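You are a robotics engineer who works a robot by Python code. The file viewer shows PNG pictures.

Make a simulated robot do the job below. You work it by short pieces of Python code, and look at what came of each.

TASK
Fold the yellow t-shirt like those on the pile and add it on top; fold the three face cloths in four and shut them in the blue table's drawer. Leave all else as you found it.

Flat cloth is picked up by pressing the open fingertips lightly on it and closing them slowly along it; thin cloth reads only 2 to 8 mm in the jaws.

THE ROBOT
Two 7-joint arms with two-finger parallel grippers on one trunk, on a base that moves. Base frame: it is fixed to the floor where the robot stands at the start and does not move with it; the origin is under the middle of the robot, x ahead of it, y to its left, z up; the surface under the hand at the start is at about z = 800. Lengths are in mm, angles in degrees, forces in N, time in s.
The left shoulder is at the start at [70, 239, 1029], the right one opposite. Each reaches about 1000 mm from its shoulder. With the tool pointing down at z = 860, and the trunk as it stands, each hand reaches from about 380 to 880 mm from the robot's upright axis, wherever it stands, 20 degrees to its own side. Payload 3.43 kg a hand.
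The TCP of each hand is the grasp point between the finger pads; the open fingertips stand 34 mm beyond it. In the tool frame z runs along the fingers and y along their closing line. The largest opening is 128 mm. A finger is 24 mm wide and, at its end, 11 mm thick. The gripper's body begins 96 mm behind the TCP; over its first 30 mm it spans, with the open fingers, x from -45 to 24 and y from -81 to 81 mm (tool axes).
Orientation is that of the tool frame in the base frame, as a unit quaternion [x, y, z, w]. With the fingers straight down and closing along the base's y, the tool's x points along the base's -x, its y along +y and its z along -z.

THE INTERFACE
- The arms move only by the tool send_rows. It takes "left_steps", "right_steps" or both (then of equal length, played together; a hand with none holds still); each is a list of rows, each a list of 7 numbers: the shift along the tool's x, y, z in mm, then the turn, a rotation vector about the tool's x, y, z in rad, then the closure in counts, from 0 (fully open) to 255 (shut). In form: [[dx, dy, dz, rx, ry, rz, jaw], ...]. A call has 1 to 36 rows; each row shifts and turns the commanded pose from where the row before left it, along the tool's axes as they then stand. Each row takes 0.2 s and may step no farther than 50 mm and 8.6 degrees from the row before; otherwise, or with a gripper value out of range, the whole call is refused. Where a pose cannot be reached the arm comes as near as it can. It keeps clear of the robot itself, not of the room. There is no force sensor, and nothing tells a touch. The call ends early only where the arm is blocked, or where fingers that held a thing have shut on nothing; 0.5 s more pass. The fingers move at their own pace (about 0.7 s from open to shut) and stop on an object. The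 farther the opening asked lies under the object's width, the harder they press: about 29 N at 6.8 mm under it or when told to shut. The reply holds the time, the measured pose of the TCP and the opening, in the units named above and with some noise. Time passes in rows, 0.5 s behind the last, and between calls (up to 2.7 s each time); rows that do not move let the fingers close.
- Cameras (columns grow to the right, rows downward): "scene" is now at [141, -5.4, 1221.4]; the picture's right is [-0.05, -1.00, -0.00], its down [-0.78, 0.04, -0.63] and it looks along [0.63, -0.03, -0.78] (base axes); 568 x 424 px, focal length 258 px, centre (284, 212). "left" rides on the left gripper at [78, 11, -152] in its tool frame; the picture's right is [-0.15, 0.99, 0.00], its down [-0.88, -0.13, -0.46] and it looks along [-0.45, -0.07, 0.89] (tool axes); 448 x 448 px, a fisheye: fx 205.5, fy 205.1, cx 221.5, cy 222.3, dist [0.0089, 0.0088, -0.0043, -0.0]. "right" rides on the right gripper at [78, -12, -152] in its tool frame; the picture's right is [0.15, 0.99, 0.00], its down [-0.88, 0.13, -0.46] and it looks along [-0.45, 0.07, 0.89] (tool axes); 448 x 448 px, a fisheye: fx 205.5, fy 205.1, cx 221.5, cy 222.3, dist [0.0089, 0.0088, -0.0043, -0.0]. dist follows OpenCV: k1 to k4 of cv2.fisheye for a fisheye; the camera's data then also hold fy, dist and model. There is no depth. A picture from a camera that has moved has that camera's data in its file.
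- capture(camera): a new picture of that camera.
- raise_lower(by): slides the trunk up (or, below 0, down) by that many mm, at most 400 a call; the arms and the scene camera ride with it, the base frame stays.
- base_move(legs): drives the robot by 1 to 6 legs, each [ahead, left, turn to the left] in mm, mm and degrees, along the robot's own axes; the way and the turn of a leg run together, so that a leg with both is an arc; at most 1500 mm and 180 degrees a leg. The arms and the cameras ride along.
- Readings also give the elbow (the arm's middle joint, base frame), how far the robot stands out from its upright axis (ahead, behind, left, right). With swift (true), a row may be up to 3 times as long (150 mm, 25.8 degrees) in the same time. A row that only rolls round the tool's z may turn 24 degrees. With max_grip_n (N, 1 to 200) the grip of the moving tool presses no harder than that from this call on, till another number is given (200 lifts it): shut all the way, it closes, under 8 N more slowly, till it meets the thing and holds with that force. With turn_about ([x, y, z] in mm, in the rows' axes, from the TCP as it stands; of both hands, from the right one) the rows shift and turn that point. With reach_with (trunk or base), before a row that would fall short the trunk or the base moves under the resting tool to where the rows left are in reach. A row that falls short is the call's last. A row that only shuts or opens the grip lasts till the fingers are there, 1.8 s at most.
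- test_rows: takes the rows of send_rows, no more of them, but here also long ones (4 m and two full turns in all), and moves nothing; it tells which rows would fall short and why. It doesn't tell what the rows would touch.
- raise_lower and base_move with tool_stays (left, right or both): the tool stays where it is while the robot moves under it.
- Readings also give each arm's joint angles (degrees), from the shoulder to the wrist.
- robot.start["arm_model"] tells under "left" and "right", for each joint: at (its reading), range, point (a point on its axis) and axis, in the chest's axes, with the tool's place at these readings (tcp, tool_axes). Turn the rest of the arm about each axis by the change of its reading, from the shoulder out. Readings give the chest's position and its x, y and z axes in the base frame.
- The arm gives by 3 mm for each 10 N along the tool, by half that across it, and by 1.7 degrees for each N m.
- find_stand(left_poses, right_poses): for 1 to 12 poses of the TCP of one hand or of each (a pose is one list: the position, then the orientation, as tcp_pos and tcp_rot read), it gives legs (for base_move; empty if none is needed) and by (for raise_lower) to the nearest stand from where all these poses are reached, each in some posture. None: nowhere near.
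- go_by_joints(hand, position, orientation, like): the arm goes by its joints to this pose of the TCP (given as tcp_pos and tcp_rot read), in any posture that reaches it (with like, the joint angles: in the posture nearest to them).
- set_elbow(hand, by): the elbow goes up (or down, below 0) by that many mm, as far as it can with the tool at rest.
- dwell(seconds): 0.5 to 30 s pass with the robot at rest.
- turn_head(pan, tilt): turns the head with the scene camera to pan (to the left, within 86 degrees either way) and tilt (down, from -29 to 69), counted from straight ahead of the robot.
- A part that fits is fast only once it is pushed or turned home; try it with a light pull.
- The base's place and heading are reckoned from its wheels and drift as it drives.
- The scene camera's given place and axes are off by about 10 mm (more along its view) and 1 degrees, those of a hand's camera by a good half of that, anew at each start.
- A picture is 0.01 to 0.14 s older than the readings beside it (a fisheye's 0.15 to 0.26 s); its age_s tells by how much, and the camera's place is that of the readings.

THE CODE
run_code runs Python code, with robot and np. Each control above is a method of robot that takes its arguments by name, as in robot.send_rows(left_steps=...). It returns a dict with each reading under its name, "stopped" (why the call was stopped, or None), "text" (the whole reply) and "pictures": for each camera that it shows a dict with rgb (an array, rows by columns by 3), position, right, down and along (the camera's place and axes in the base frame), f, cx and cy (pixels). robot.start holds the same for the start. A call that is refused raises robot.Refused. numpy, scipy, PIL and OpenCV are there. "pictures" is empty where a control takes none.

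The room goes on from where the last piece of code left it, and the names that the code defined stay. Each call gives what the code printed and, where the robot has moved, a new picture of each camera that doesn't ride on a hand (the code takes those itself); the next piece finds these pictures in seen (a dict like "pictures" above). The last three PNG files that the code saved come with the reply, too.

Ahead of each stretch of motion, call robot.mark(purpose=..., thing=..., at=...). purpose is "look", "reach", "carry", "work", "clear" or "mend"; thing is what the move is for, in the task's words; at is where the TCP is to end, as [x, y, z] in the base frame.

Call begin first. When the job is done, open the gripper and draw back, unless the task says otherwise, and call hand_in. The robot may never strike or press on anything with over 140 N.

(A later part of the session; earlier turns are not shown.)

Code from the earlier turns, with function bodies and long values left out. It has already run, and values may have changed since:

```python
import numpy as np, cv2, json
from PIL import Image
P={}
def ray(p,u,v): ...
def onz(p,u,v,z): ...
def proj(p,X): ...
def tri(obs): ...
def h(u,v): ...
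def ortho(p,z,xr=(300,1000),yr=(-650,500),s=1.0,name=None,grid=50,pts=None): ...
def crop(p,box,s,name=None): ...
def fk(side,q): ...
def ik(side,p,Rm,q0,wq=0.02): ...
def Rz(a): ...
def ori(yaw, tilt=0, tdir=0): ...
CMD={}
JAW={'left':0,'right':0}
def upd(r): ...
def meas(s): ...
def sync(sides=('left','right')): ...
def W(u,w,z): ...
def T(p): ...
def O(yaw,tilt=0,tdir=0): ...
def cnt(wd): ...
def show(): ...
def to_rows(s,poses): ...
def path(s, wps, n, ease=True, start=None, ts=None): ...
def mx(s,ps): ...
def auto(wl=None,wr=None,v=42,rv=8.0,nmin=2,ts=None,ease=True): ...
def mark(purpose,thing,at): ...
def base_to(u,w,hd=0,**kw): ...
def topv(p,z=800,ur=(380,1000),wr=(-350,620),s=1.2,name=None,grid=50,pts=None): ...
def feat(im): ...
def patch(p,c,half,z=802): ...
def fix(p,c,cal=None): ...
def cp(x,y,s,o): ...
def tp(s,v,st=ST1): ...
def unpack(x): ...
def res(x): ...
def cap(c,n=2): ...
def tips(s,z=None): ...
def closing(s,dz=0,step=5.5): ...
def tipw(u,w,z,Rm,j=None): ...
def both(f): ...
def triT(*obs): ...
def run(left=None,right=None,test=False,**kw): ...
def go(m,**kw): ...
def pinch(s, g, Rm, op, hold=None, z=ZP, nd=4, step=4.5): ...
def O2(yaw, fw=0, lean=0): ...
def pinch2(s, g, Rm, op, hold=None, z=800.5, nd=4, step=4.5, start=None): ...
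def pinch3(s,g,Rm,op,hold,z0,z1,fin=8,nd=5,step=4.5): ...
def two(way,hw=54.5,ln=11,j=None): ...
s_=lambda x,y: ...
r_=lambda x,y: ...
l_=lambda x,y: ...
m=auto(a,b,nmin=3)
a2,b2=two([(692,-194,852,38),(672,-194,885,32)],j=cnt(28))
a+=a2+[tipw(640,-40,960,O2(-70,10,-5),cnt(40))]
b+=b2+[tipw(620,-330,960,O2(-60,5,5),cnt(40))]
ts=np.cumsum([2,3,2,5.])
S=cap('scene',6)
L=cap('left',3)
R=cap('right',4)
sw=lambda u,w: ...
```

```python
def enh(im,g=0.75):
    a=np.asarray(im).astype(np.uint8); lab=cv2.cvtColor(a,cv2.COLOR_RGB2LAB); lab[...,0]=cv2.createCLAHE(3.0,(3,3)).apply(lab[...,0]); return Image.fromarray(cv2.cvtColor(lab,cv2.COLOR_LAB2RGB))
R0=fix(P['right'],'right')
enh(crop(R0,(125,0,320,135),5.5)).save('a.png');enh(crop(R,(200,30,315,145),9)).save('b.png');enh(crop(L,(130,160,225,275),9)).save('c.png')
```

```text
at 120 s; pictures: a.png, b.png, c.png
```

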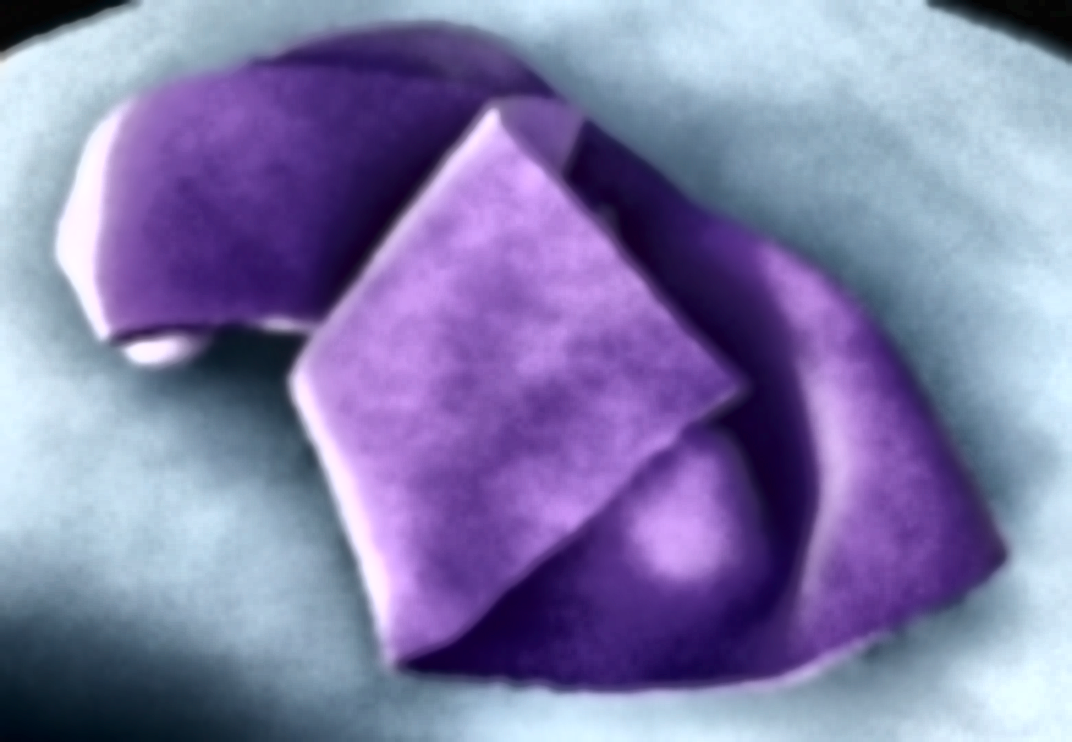

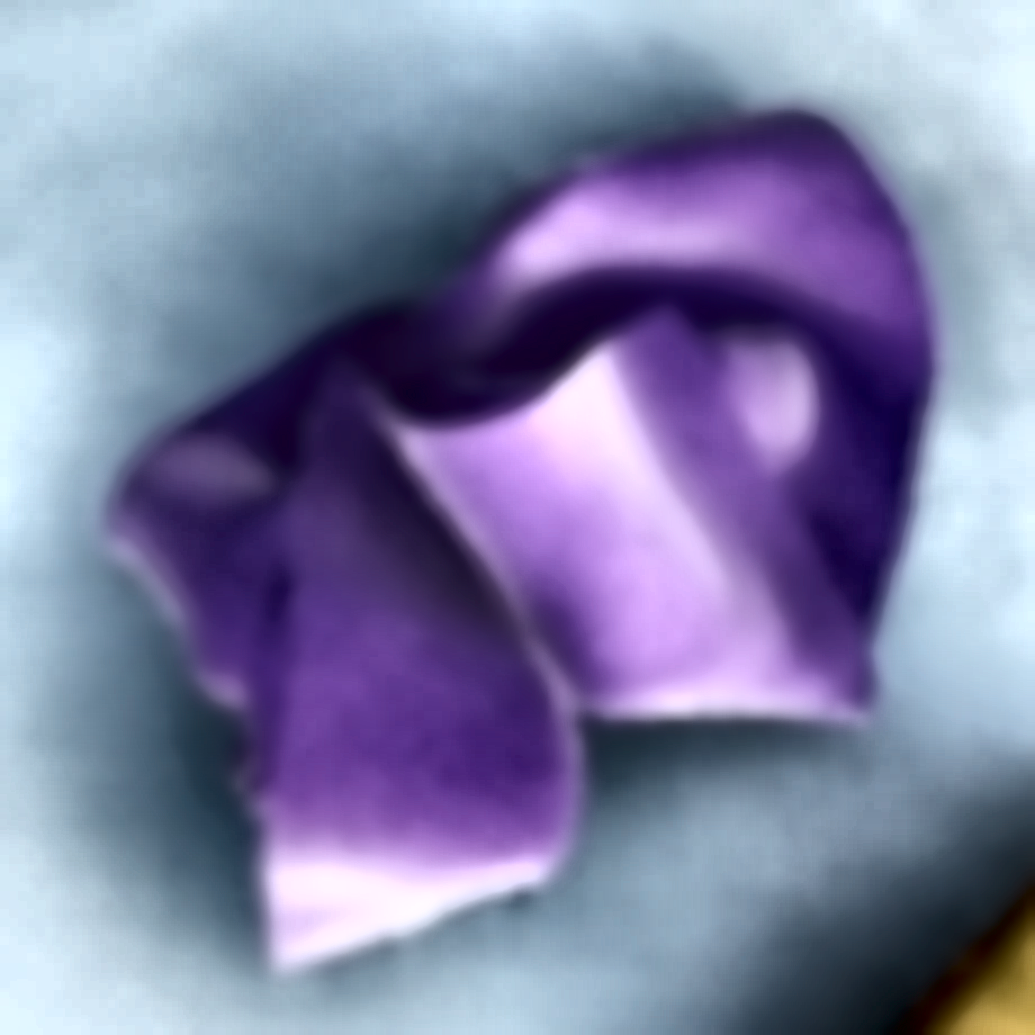

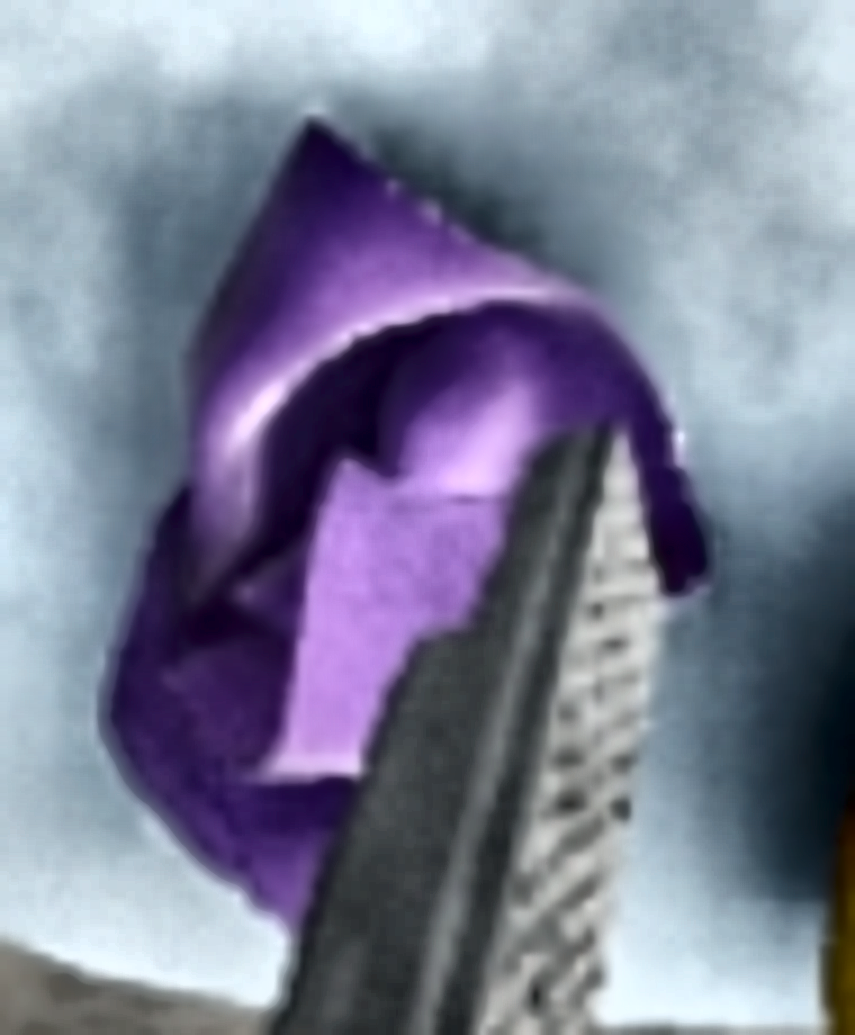

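```python
s_=lambda x,y:(S,cp(x,y,8,(305,185))); r_=lambda x,y:(R,cp(x,y,9,(200,30))); l_=lambda x,y:(L,cp(x,y,9,(130,160))); q_=lambda x,y:(R0,cp(x,y,5.5,(125,0)))
print('B',triT(s_(290,790),r_(672,312),l_(345,460)),triT(s_(290,790),q_(748,388)))
print('A',triT(s_(325,597),r_(868,715),q_(393,662)))
print('C',triT(s_(108,852),l_(313,118)),triT(s_(108,852),q_(1005,555)))
print('D',triT(s_(660,738),r_(275,970)),triT(s_(660,738),q_(58,245)))
print('D2',triT(s_(555,630),r_(550,880),q_(108,338)))
print('E',triT(s_(483,785),r_(400,430),q_(495,110),l_(275,772)))
print('F',triT(s_(468,665),r_(585,712),q_(292,378)))
print('arc',triT(s_(172,683),r_(935,360),q_(800,675)))
```

```text
B (array([ 582., -125.,  818.]), [1.3, 1.2, 1.1]) (array([ 583., -121.,  816.]), [4.1, 4.1])
A (array([ 663., -152.,  802.]), [3.5, 0.3, 3.7])
C (array([569., -62., 801.]), [0.6, 0.6]) (array([574., -58., 795.]), [5.0, 5.0])
D (array([ 606., -266.,  793.]), [2.5, 2.5]) (array([ 608., -270.,  782.]), [1.6, 1.6])
D2 (array([ 631., -225.,  828.]), [2.4, 0.3, 2.4])
E (array([ 567., -183.,  842.]), [1.8, 6.2, 4.9, 4.7])
F (array([ 622., -194.,  816.]), [4.1, 3.5, 3.7])
arc (array([626., -86., 812.]), [4.2, 3.2, 6.9])
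at 120 s; pictures: none, as the robot has not moved
```

```python
mark('work','yellow t-shirt',W(803,-195,887))
b=path('right',[tipw(740,-240,935,O(-15),cnt(80)),tipw(790,-196,885,O(0))],10)
b+=path('right',[tipw(790,-196,854,O(0))],3,start=b[-1])
b+=path('right',[tipw(803,-196,853,O(0))],3,start=b[-1])
b+=path('right',[tipw(803,-196,890,O(0))],3,start=b[-1])
a=path('left',[tipw(560,-80,915,O2(-85,30,-8),cnt(28)),tipw(553,-135,868,O2(-90,38,-10))],14)
go(dict(left=a,right=b))
mark('reach','purple face cloth',W(605,-262,880))
go(auto(None,[tipw(730,-260,915,O2(-35,0,6),cnt(40)),tipw(608,-275,865,O2(-70,0,12),cnt(32))])); show()
S=cap('scene',4);L=cap('left',3);R=cap('right',4)
crop(S,(300,180,420,320),7,'a.png');enh(crop(R,(110,90,330,290),5)).save('b.png');enh(crop(L,(130,130,330,310),5.5)).save('c.png')
```

```text
left uwz [ 532.2 -130.1  893.9] cmd [ 532.4 -129.1  894.4] w 28.2 q [74, -15, -119, 117, 32, -98, 48]
right uwz [ 607.9 -282.3  897.7] cmd [ 608.  -282.1  898.3] w 33.3 q [60, 69, -82, 122, -103, 69, -57]
t 127.2 base [157.  47.] -21.6 chest z 1298.7
at 127 s; pictures: scene, a.png, b.png, c.png
```

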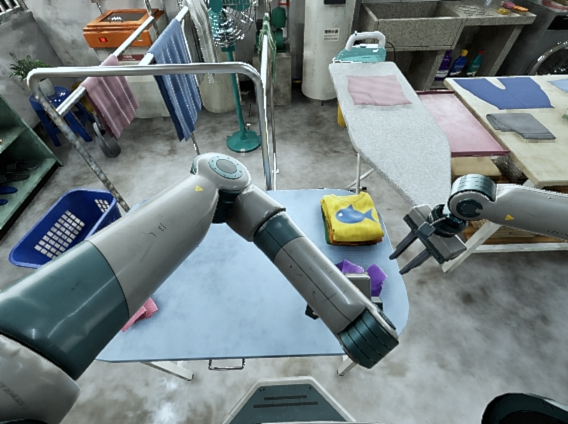

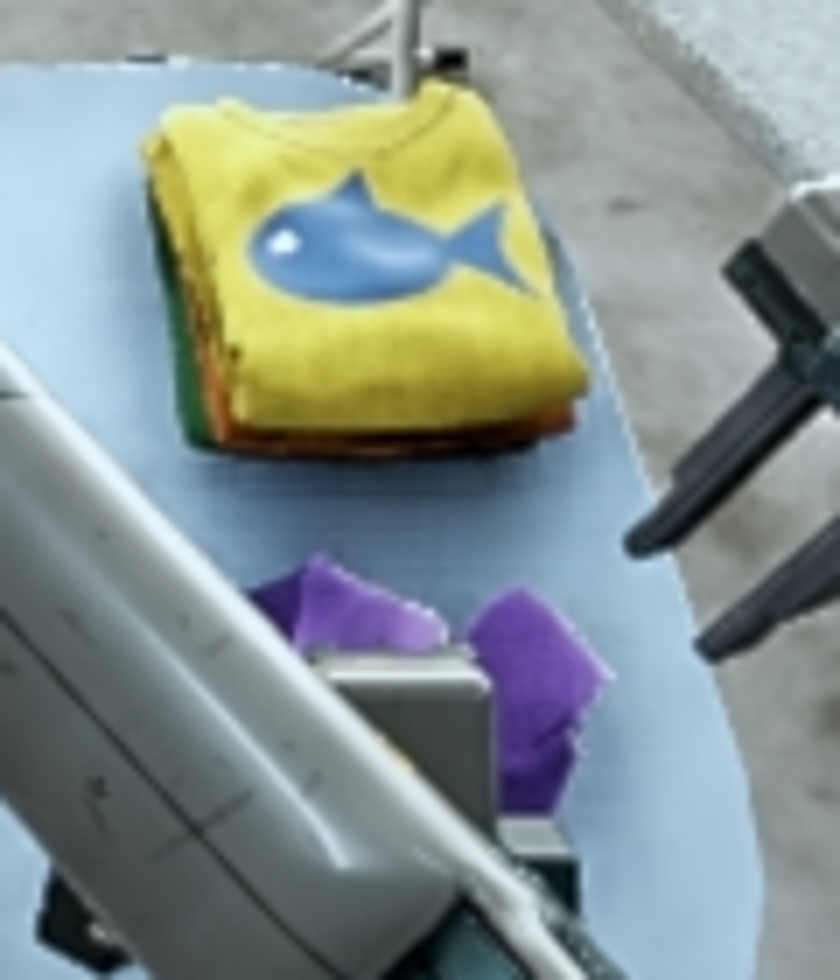

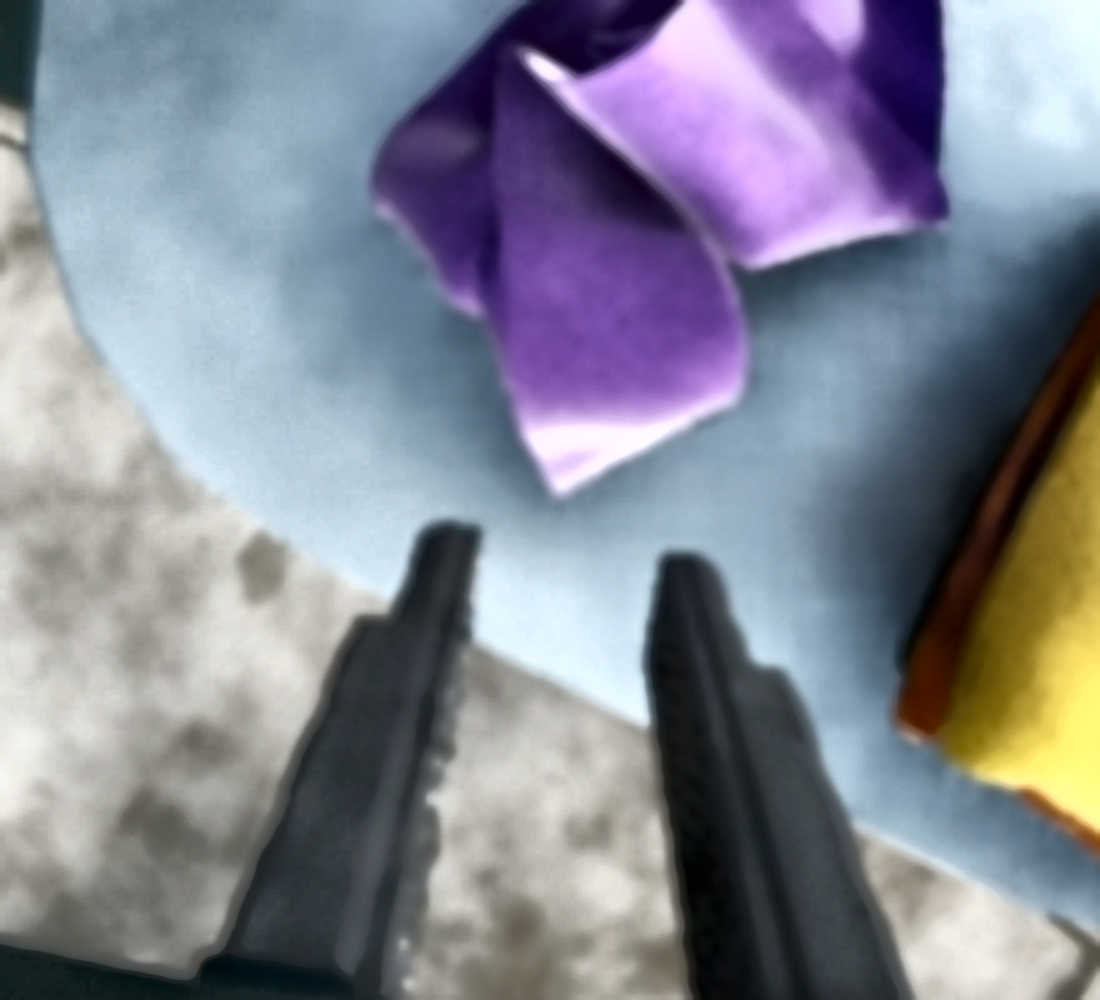

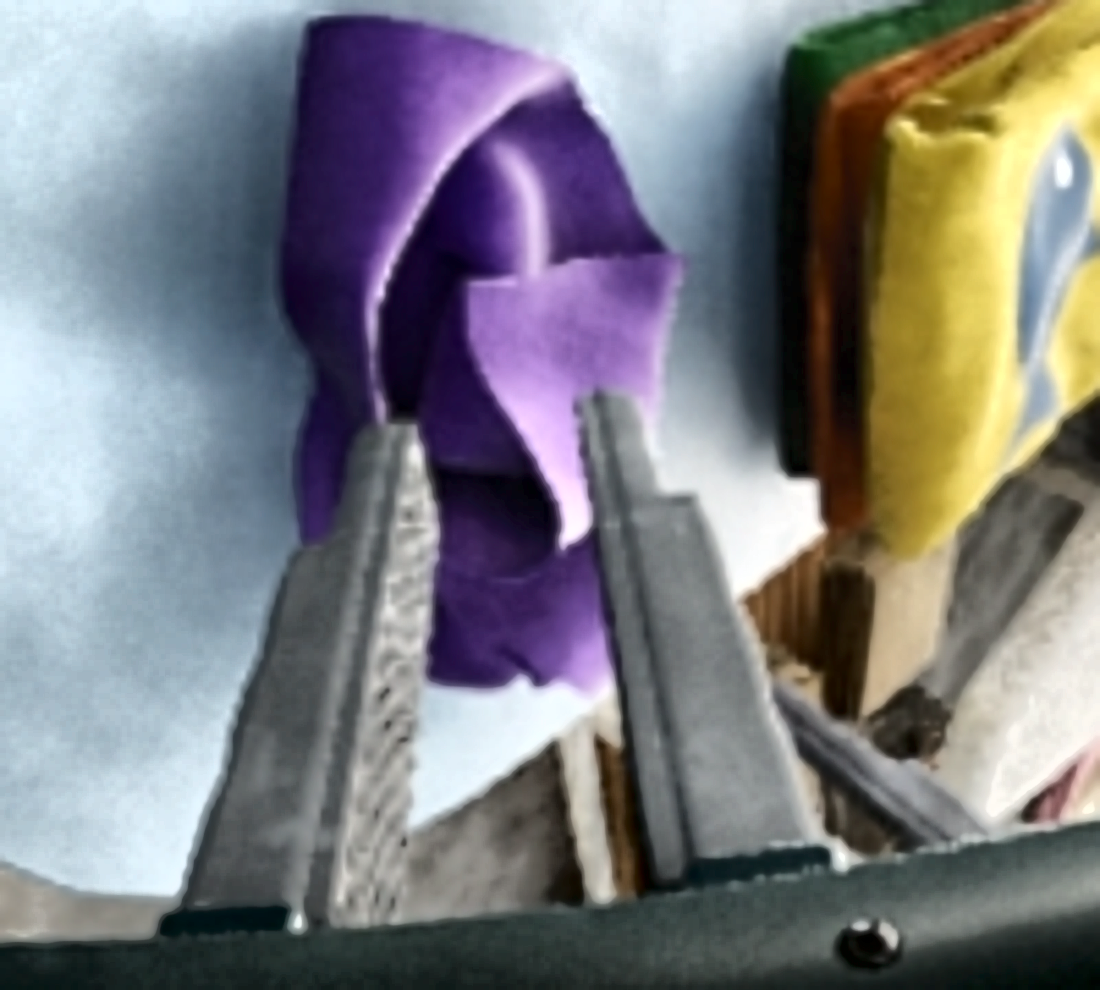

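```python
r_=lambda x,y:(R,cp(x,y,5,(110,90))); l_=lambda x,y:(L,cp(x,y,5.5,(130,130)))
print('B',triT(s_(290,790),l_(470,283)),'A',triT(s_(325,597),l_(682,260),r_(947,215)))
print('D',triT(s_(660,738),r_(560,495),l_(592,698)),triT(r_(560,495),l_(592,698)),'D2',triT(s_(555,630),r_(738,400)))
print('G',triT(s_(470,885),r_(518,45)))
def curves(pa,ca,pb,cb,n=10):
    # match two image polylines of one edge by the epipolar rule
    def dens(c):
        c=np.array(c,float); d=np.r_[0,np.cumsum(np.linalg.norm(np.diff(c,axis=0),axis=1))]; return lambda t:np.array([np.interp(t*d[-1],d,c[:,0]),np.interp(t*d[-1],d,c[:,1])])
    fa,fb=dens(ca),dens(cb)
    for t in np.linspace(0,1,n):
        best=min(((sum(tri([(pa,*fa(t)),(pb,*fb(s))])[1])+3*abs(s-t),s) for s in np.linspace(0,1,120)))
        X,e=tri([(pa,*fa(t)),(pb,*fb(best[1]))]); print(round(t,2),round(best[1],2),T(X).round(0),e)
curves(S,[s_(*q)[1] for q in[(290,790),(340,792),(390,778),(430,767),(465,768),(483,785)]],L,[l_(*q)[1] for q in[(470,283),(470,335),(490,390),(530,450),(555,500),(563,548)]],8)
def outline(p,X,box,s,col=(0,255,0),im=None):
    im=np.array(enh(crop(p,box,s))) if im is None else im
    for Q in X:
        uv=((proj(p,np.array(Q))+.5-np.array(box[:2]))*s).astype(np.int32); cv2.polylines(im,[uv],True,col,1)
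    return im
topv(R,803,(520,700),(-320,-100),5,'a.png',grid=20);
```

```text
B (array([ 578., -122.,  826.]), [0.9, 0.9]) A (array([ 658., -153.,  810.]), [0.2, 0.3, 0.2])
D (array([ 597., -262.,  822.]), [7.2, 6.7, 5.3]) (array([ 599., -265.,  824.]), [4.5, 4.5]) D2 (array([ 627., -225.,  834.]), [0.8, 0.8])
G (array([ 545., -176.,  821.]), [2.2, 2.2])
0.0 0.03 [ 575. -122.  830.] [0.1, 0.1]
0.14 0.17 [ 576. -132.  827.] [0.0, 0.0]
0.29 0.34 [ 573. -140.  834.] [0.0, 0.0]
0.43 0.54 [ 571. -147.  845.] [0.0, 0.0]
0.57 0.73 [ 569. -154.  854.] [0.0, 0.0]
0.71 0.86 [ 571. -164.  855.] [0.0, 0.0]
0.86 1.0 [ 569. -172.  858.] [0.0, 0.0]
1.0 1.0 [ 569. -179.  852.] [3.9, 3.9]
at 127 s; pictures: a.png
```

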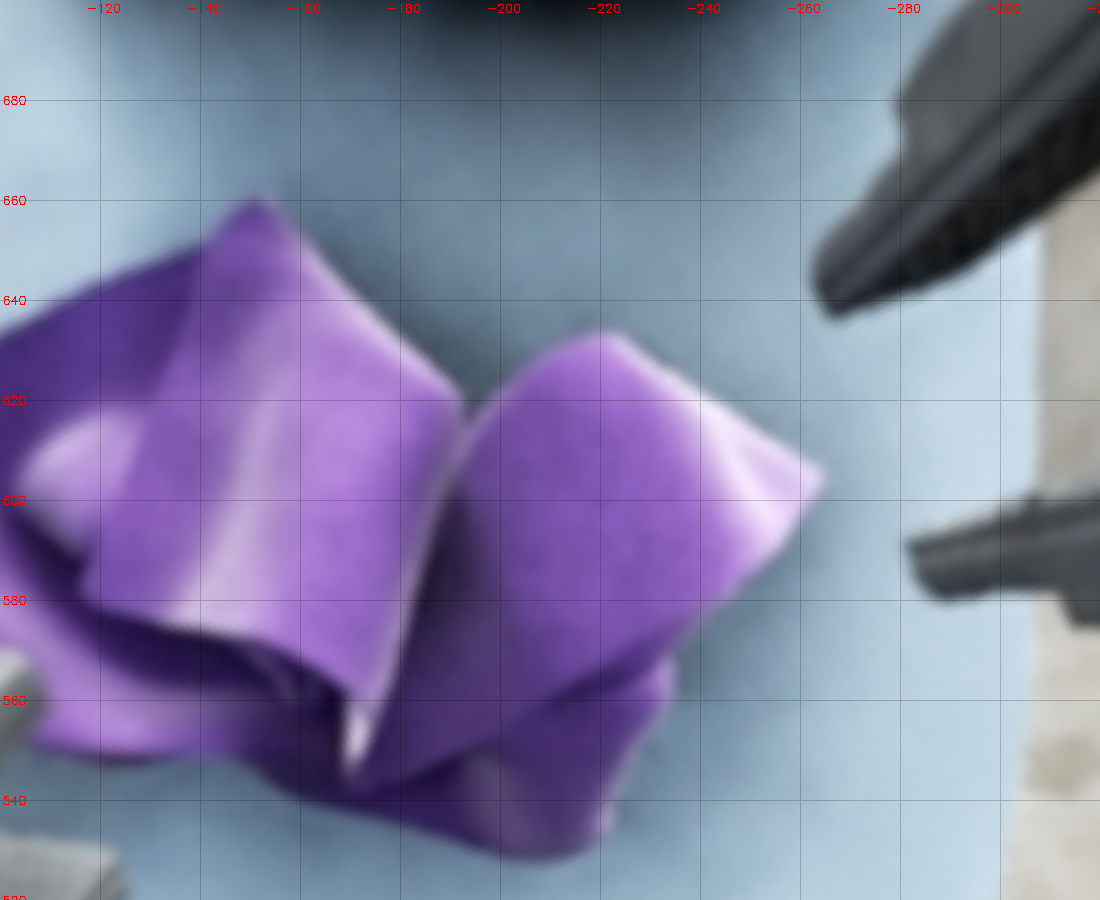

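```python
RL=O2(-90,38,-10); RR_=O2(-90,0,12)
a=path('left',[tipw(570,-135,842,RL,cnt(22)),tipw(585.5,-138,822,RL)],7)
b=path('right',[tipw(600,-257,832,RR_,cnt(44)),tipw(600,-251,803.5,RR_)],7)
mark('reach','purple face cloth',a[-1][0])
go(dict(left=a,right=b)); show()
L=cap('left',2);R=cap('right',2)
enh(crop(R,(130,110,310,270),5.5)).save('b.png');enh(crop(L,(150,130,310,280),6.5)).save('c.png')
```

```text
left uwz [ 564.2 -133.3  847.9] cmd [ 564.9 -132.1  848.4] w 22.2 q [68, -12, -120, 110, 26, -94, 40]
right uwz [ 600.2 -258.2  836.7] cmd [ 600.  -258.1  836.8] w 44.3 q [53, 64, -83, 120, -111, 65, -34]
t 129.0 base [157.  47.] -21.6 chest z 1298.7
at 129 s; pictures: scene, b.png, c.png
```

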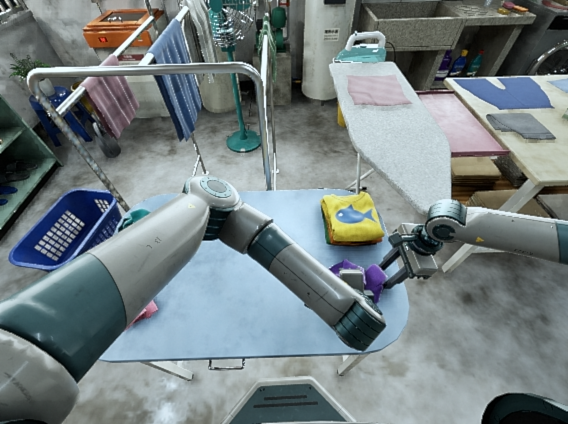

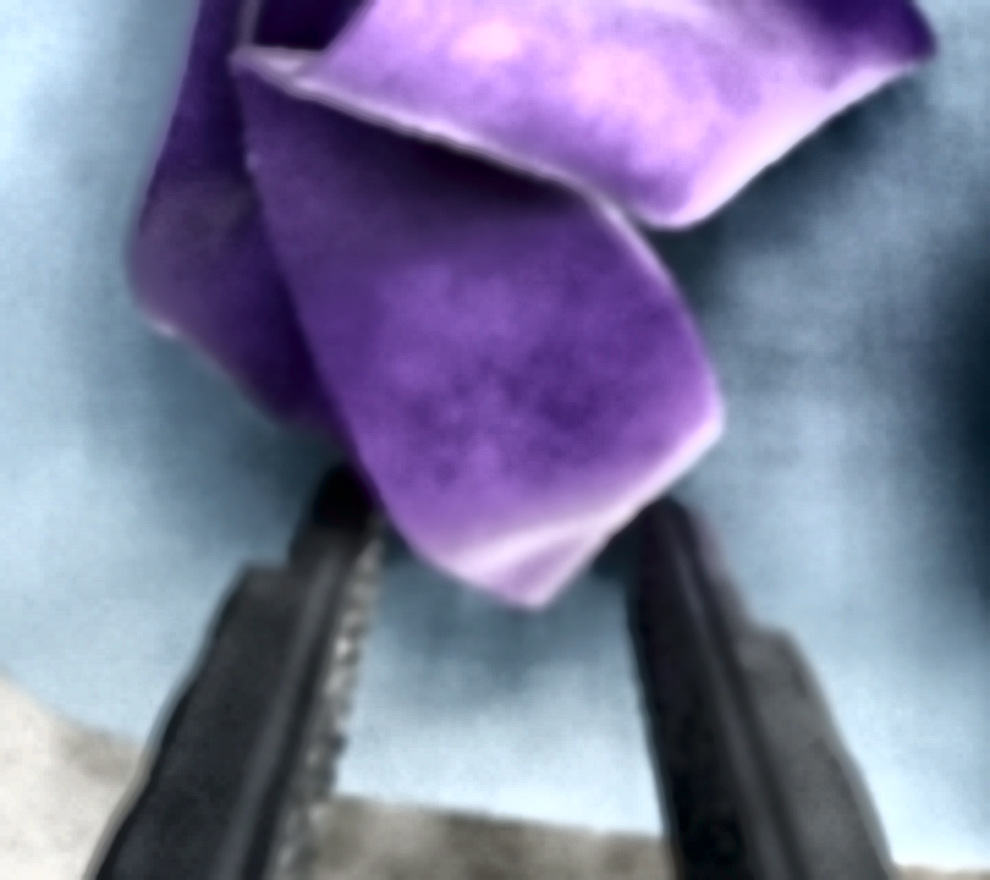

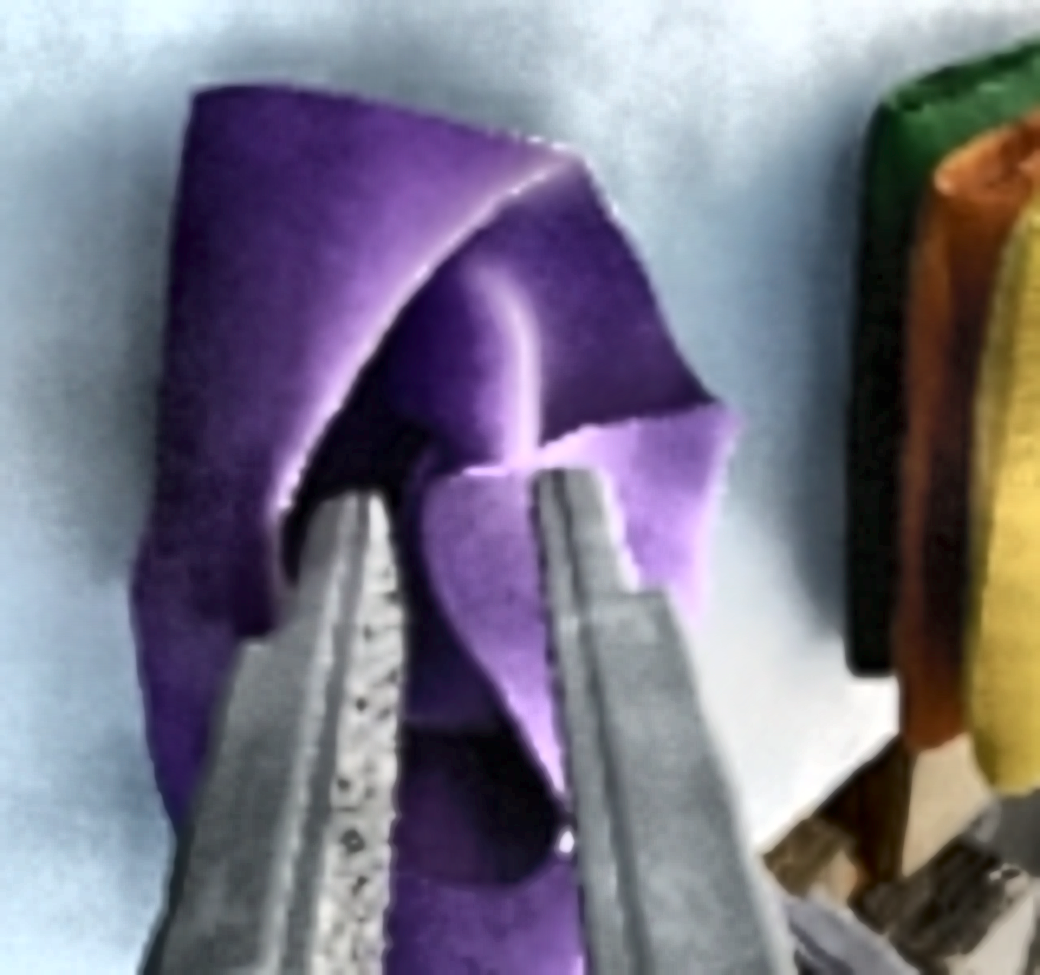

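```python
def shut(s,step=6,adv=(0,0,0)):
    p,Rm=CMD[s]; w0=128*(1-JAW[s]/255); n=max(2,int(round(w0/step)))
    return [(p+W(*adv)*(i+1)/n,Rm,cnt(w0*(1-(i+1)/n))) for i in range(n)]
mark('work','purple face cloth',CMD['left'][0])
run(shut('left',4,(1.5,0,-1)),shut('right',7,(0,2,0))); show()
L=cap('left',2);R=cap('right',2)
enh(crop(R,(130,110,310,270),5.5)).save('b.png');enh(crop(L,(150,130,310,280),6.5)).save('c.png')
```

```text
left uwz [ 566.  -133.8  847.4] cmd [ 566.4 -132.1  847.4] w 1.8 q [68, -11, -119, 110, 26, -93, 40]
right uwz [ 599.9 -256.9  836.3] cmd [ 600.  -256.1  836.8] w 3.2 q [52, 64, -83, 120, -111, 65, -34]
t 132.7 base [157.  47.] -21.6 chest z 1298.6
at 133 s; pictures: scene, b.png, c.png
```

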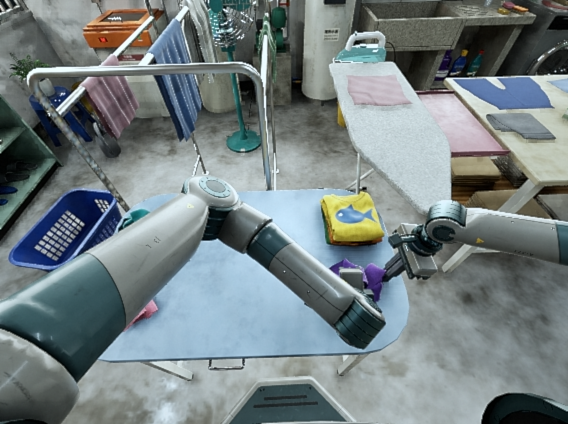

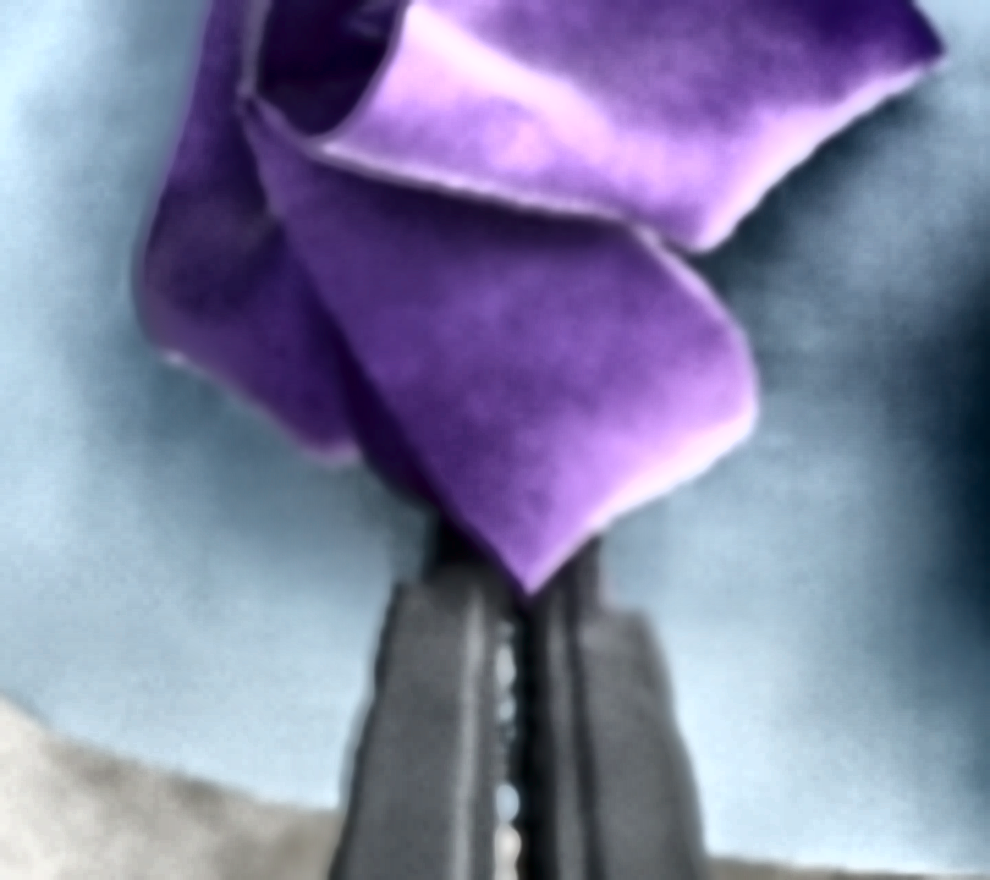

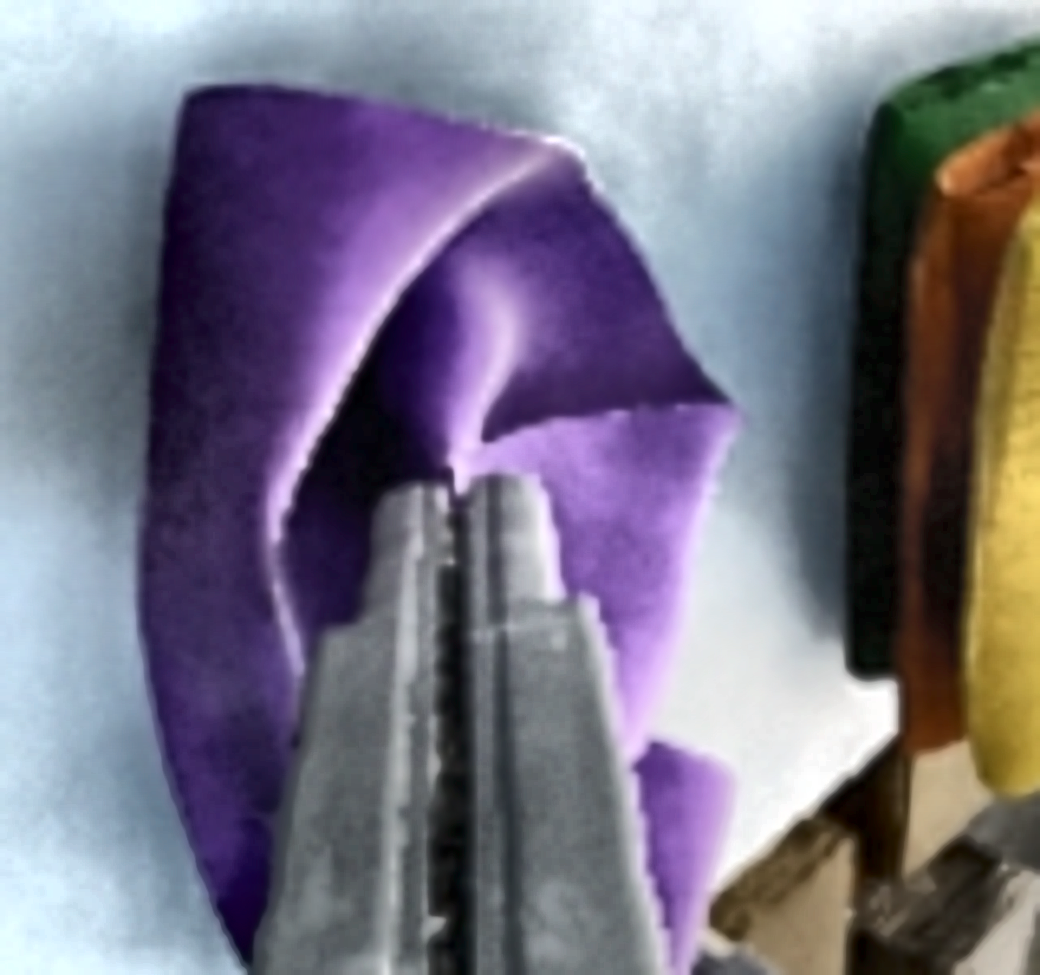

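```python
mark('work','purple face cloth',W(600,130,1120))
a=[tipw(590,-115,900,O2(-90,28,-8)),tipw(597,-30,1030,O2(-90,12,-4)),tipw(600,130,1090,O2(-90,5,0))]
b=[tipw(596,-255,890,O2(-90,0,10)),tipw(597,-205,1030,O2(-90,2,6)),tipw(600,-60,1090,O2(-90,5,0))]
go(auto(a,b,v=36)); show()
L=cap('left');R=cap('right');S=cap('scene',3)
crop(S,(170,130,390,330),5,'a.png');crop(R,(60,0,380,320),3,'b.png');crop(L,(60,60,380,360),3,'c.png');
```

```text
left uwz [ 597.   129.9 1123.5] cmd [ 597.   130.  1123.9] w 1.8 q [91, 28, -80, 132, 93, -98, 13]
right uwz [ 596.8  -59.8 1124.1] cmd [ 597.   -60.  1123.9] w 3.2 q [91, 32, -80, 133, -87, 98, 11]
t 136.3 base [157.  47.] -21.6 chest z 1299.4
at 139 s; pictures: scene, a.png, b.png, c.png
```

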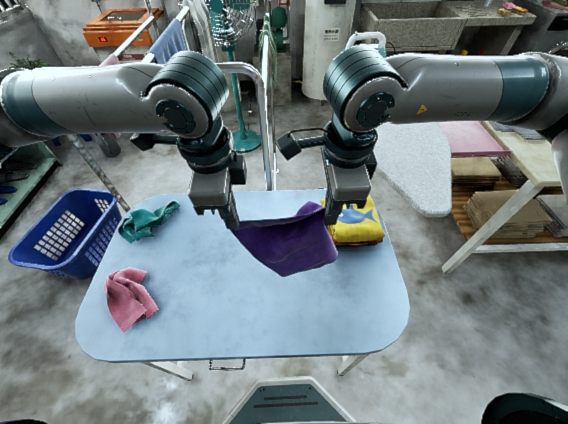

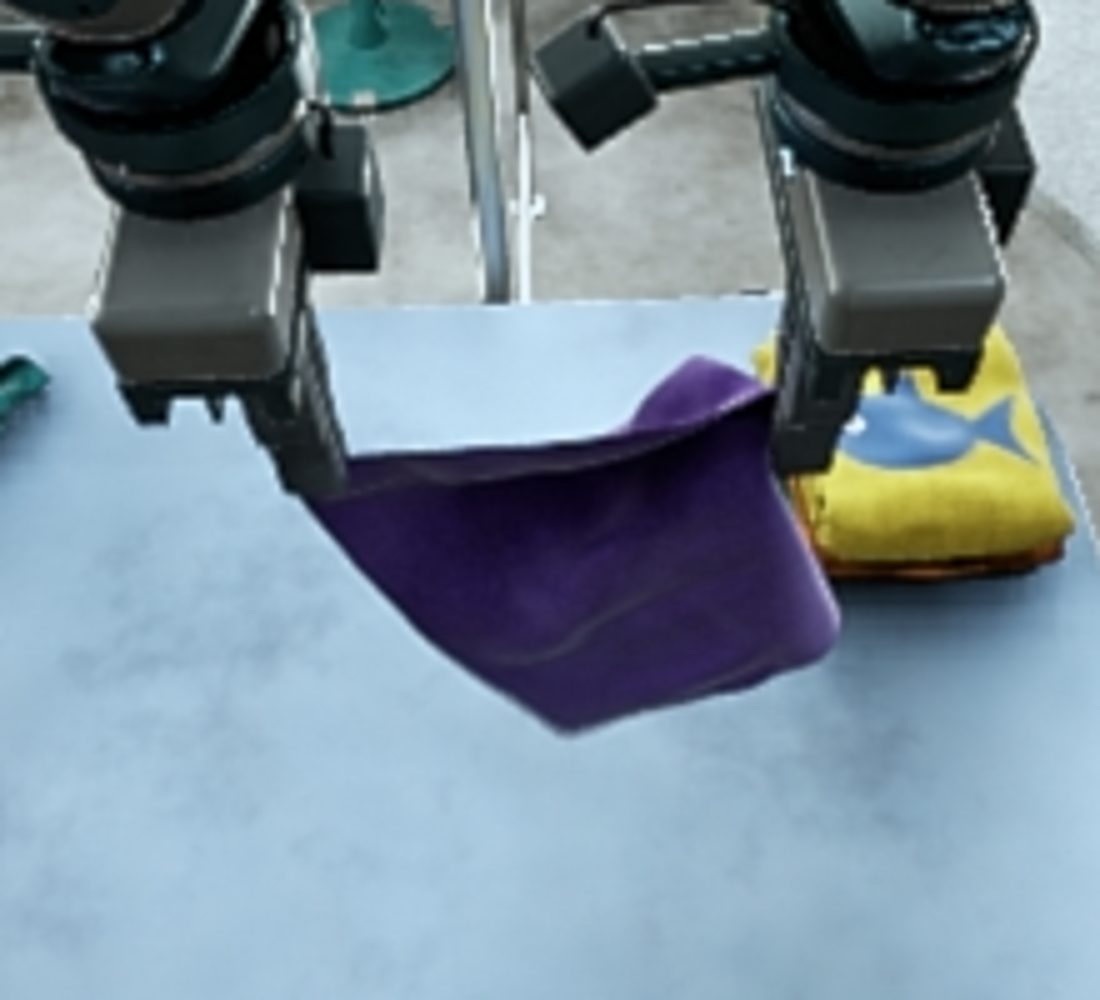

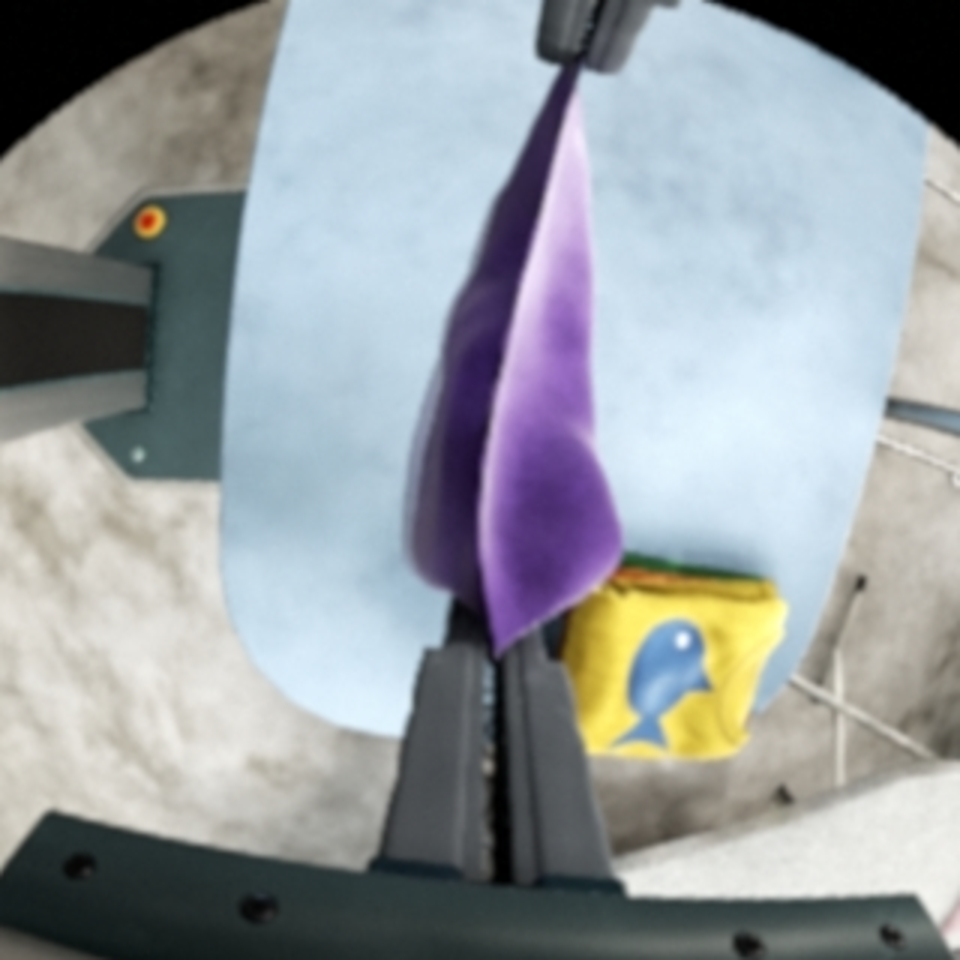

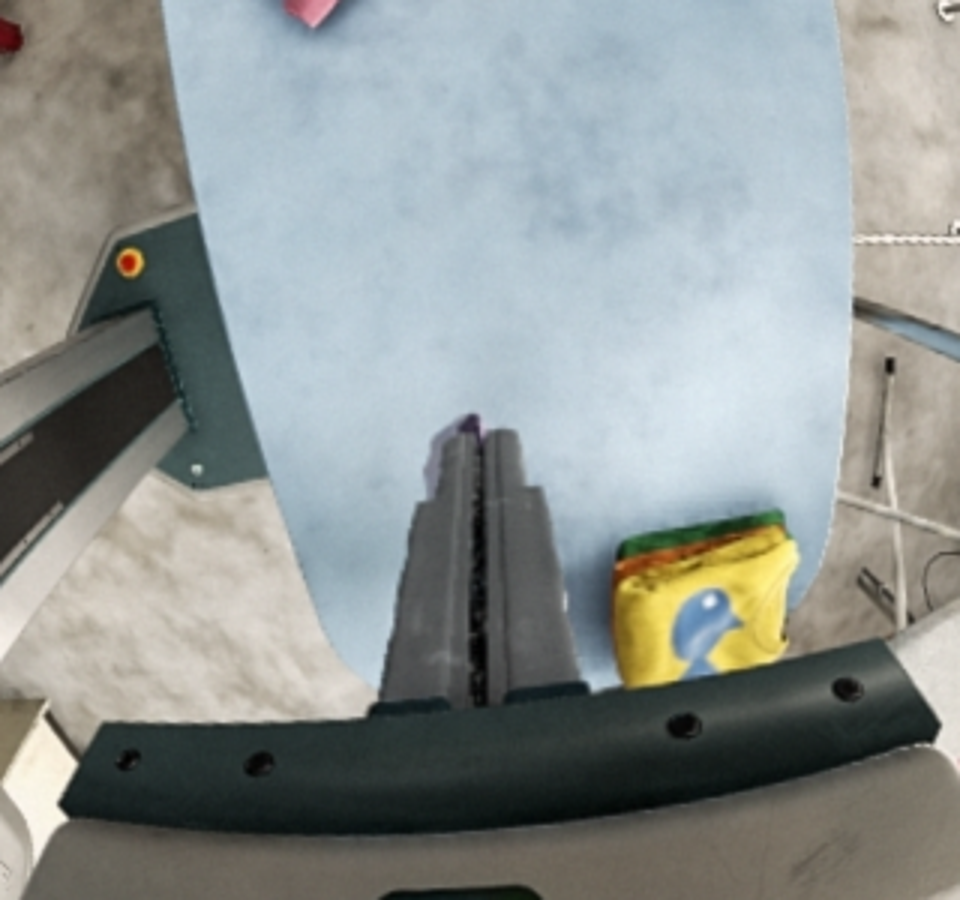

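```python
S=cap('scene',8);R=cap('right',4)
enh(crop(S,(220,190,350,290),8)).save('a.png');enh(crop(R,(170,0,290,235),4.5)).save('b.png')
s_=lambda x,y:(S,cp(x,y,5,(170,130))); r_=lambda x,y:(R,cp(x,y,3,(60,0)))
print('flap',triT(s_(700,357),r_(622,545)))
for q in [(570,735),(835,645),(430,635)]:
    print(q,[T(s_(*q)[0]['position']+ray(S,*s_(*q)[1])*t).round(0).tolist() for t in(550,600,650,700)])
    print('   in R',[((proj(R,S['position']+ray(S,*s_(*q)[1])*t)+.5-[170,0])*4.5).round(0).tolist() for t in(550,600,650,700)])
```

```text
flap (array([ 626.,  -22., 1118.]), [0.7, 0.7])
(570, 735) [[527.0, 35.0, 997.0], [548.0, 35.0, 951.0], [569.0, 35.0, 906.0], [590.0, 34.0, 861.0]]
   in R [[4.0, 471.0], [90.0, 488.0], [154.0, 503.0], [204.0, 516.0]]
(835, 645) [[550.0, -75.0, 1022.0], [573.0, -86.0, 978.0], [595.0, -96.0, 935.0], [618.0, -107.0, 892.0]]
   in R [[39.0, 871.0], [122.0, 863.0], [184.0, 858.0], [231.0, 854.0]]
(430, 635) [[564.0, 92.0, 1019.0], [589.0, 97.0, 975.0], [613.0, 102.0, 932.0], [637.0, 106.0, 888.0]]
   in R [[165.0, 271.0], [247.0, 308.0], [308.0, 337.0], [353.0, 361.0]]
at 139 s; pictures: a.png, b.png
```

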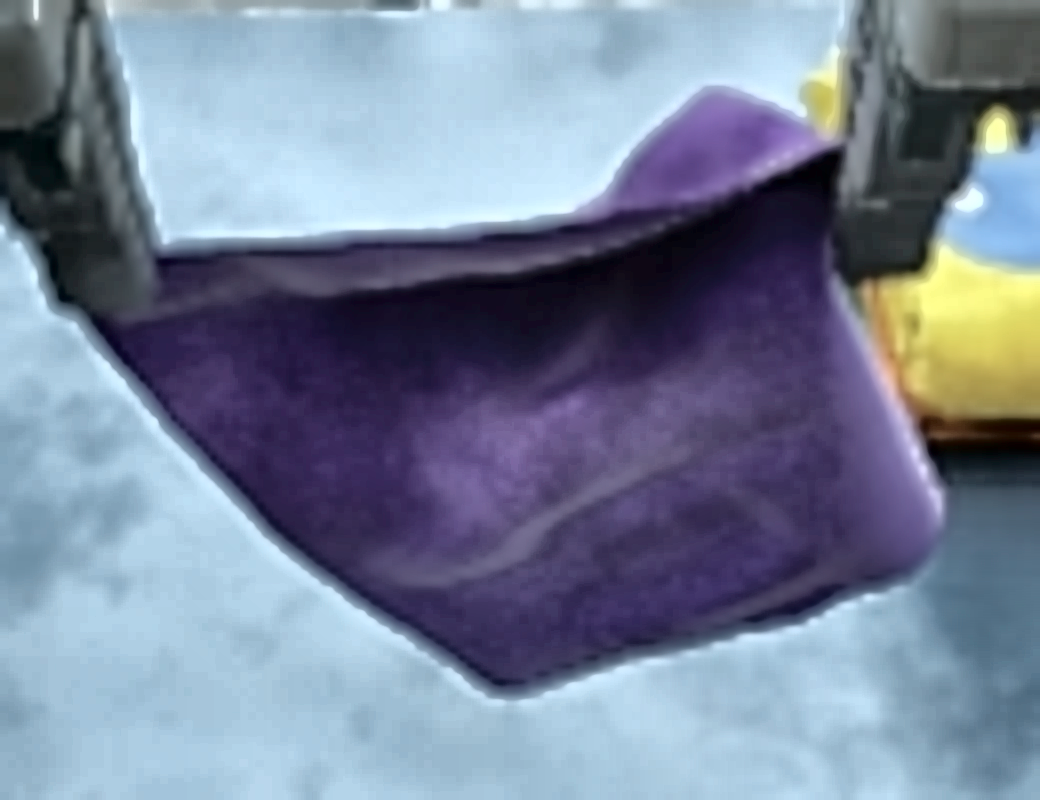

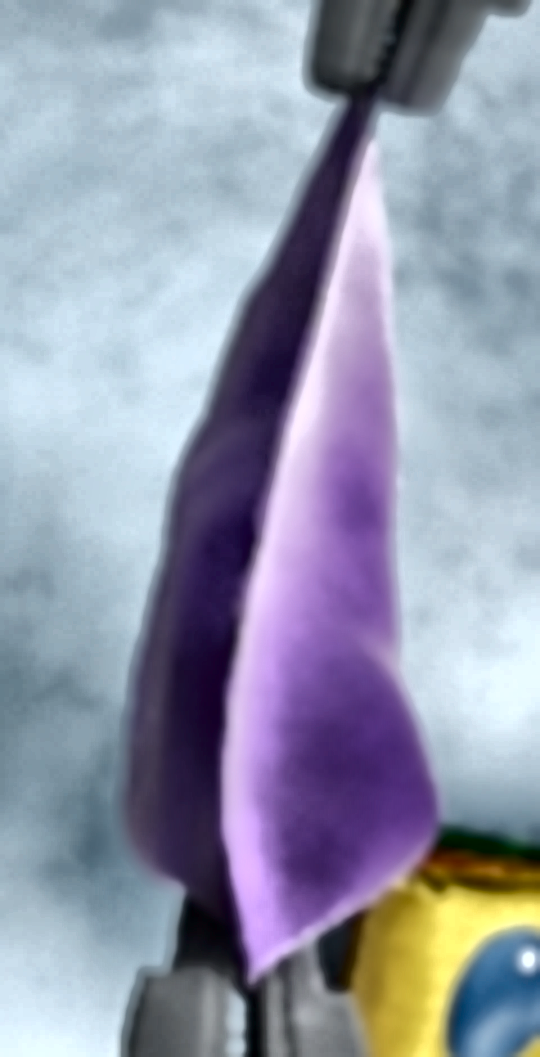

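```python
mark('mend','purple face cloth',W(600,-110,1020))
a=[tipw(605,128,1100,O2(-90,6,0)),tipw(615,120,1130,O2(-90,8,0)),tipw(620,120,1145,O2(-90,10,0))]
b=[tipw(603,-40,1075,O2(-90,5,5),255),tipw(603,-55,1065,O2(-90,5,14),cnt(50)),tipw(600,-85,1010,O2(-90,5,45),cnt(60))]
ts=[2,5,11]
go(dict(left=path('left',a,11,ts=ts,ease=False),right=path('right',b,11,ts=ts,ease=False))); show()
S=cap('scene',8);R=cap('right',4);L=cap('left',2)
enh(crop(S,(180,170,330,310),7)).save('a.png');enh(crop(R,(80,0,340,280),3.6)).save('b.png');enh(crop(L,(120,120,320,320),4)).save('c.png')
```

```text
left uwz [ 614.8  119.5 1178.3] cmd [ 614.1  120.  1178.5] w 1.8 q [98, 27, -79, 129, 96, -99, 12]
right uwz [ 598.4 -109.4 1034.1] cmd [ 597.9 -109.  1034. ] w 60.6 q [58, 65, -70, 133, -88, 50, -33]
t 141.7 base [157.  47.] -21.6 chest z 1299.6
at 147 s; pictures: scene, a.png, b.png, c.png
```

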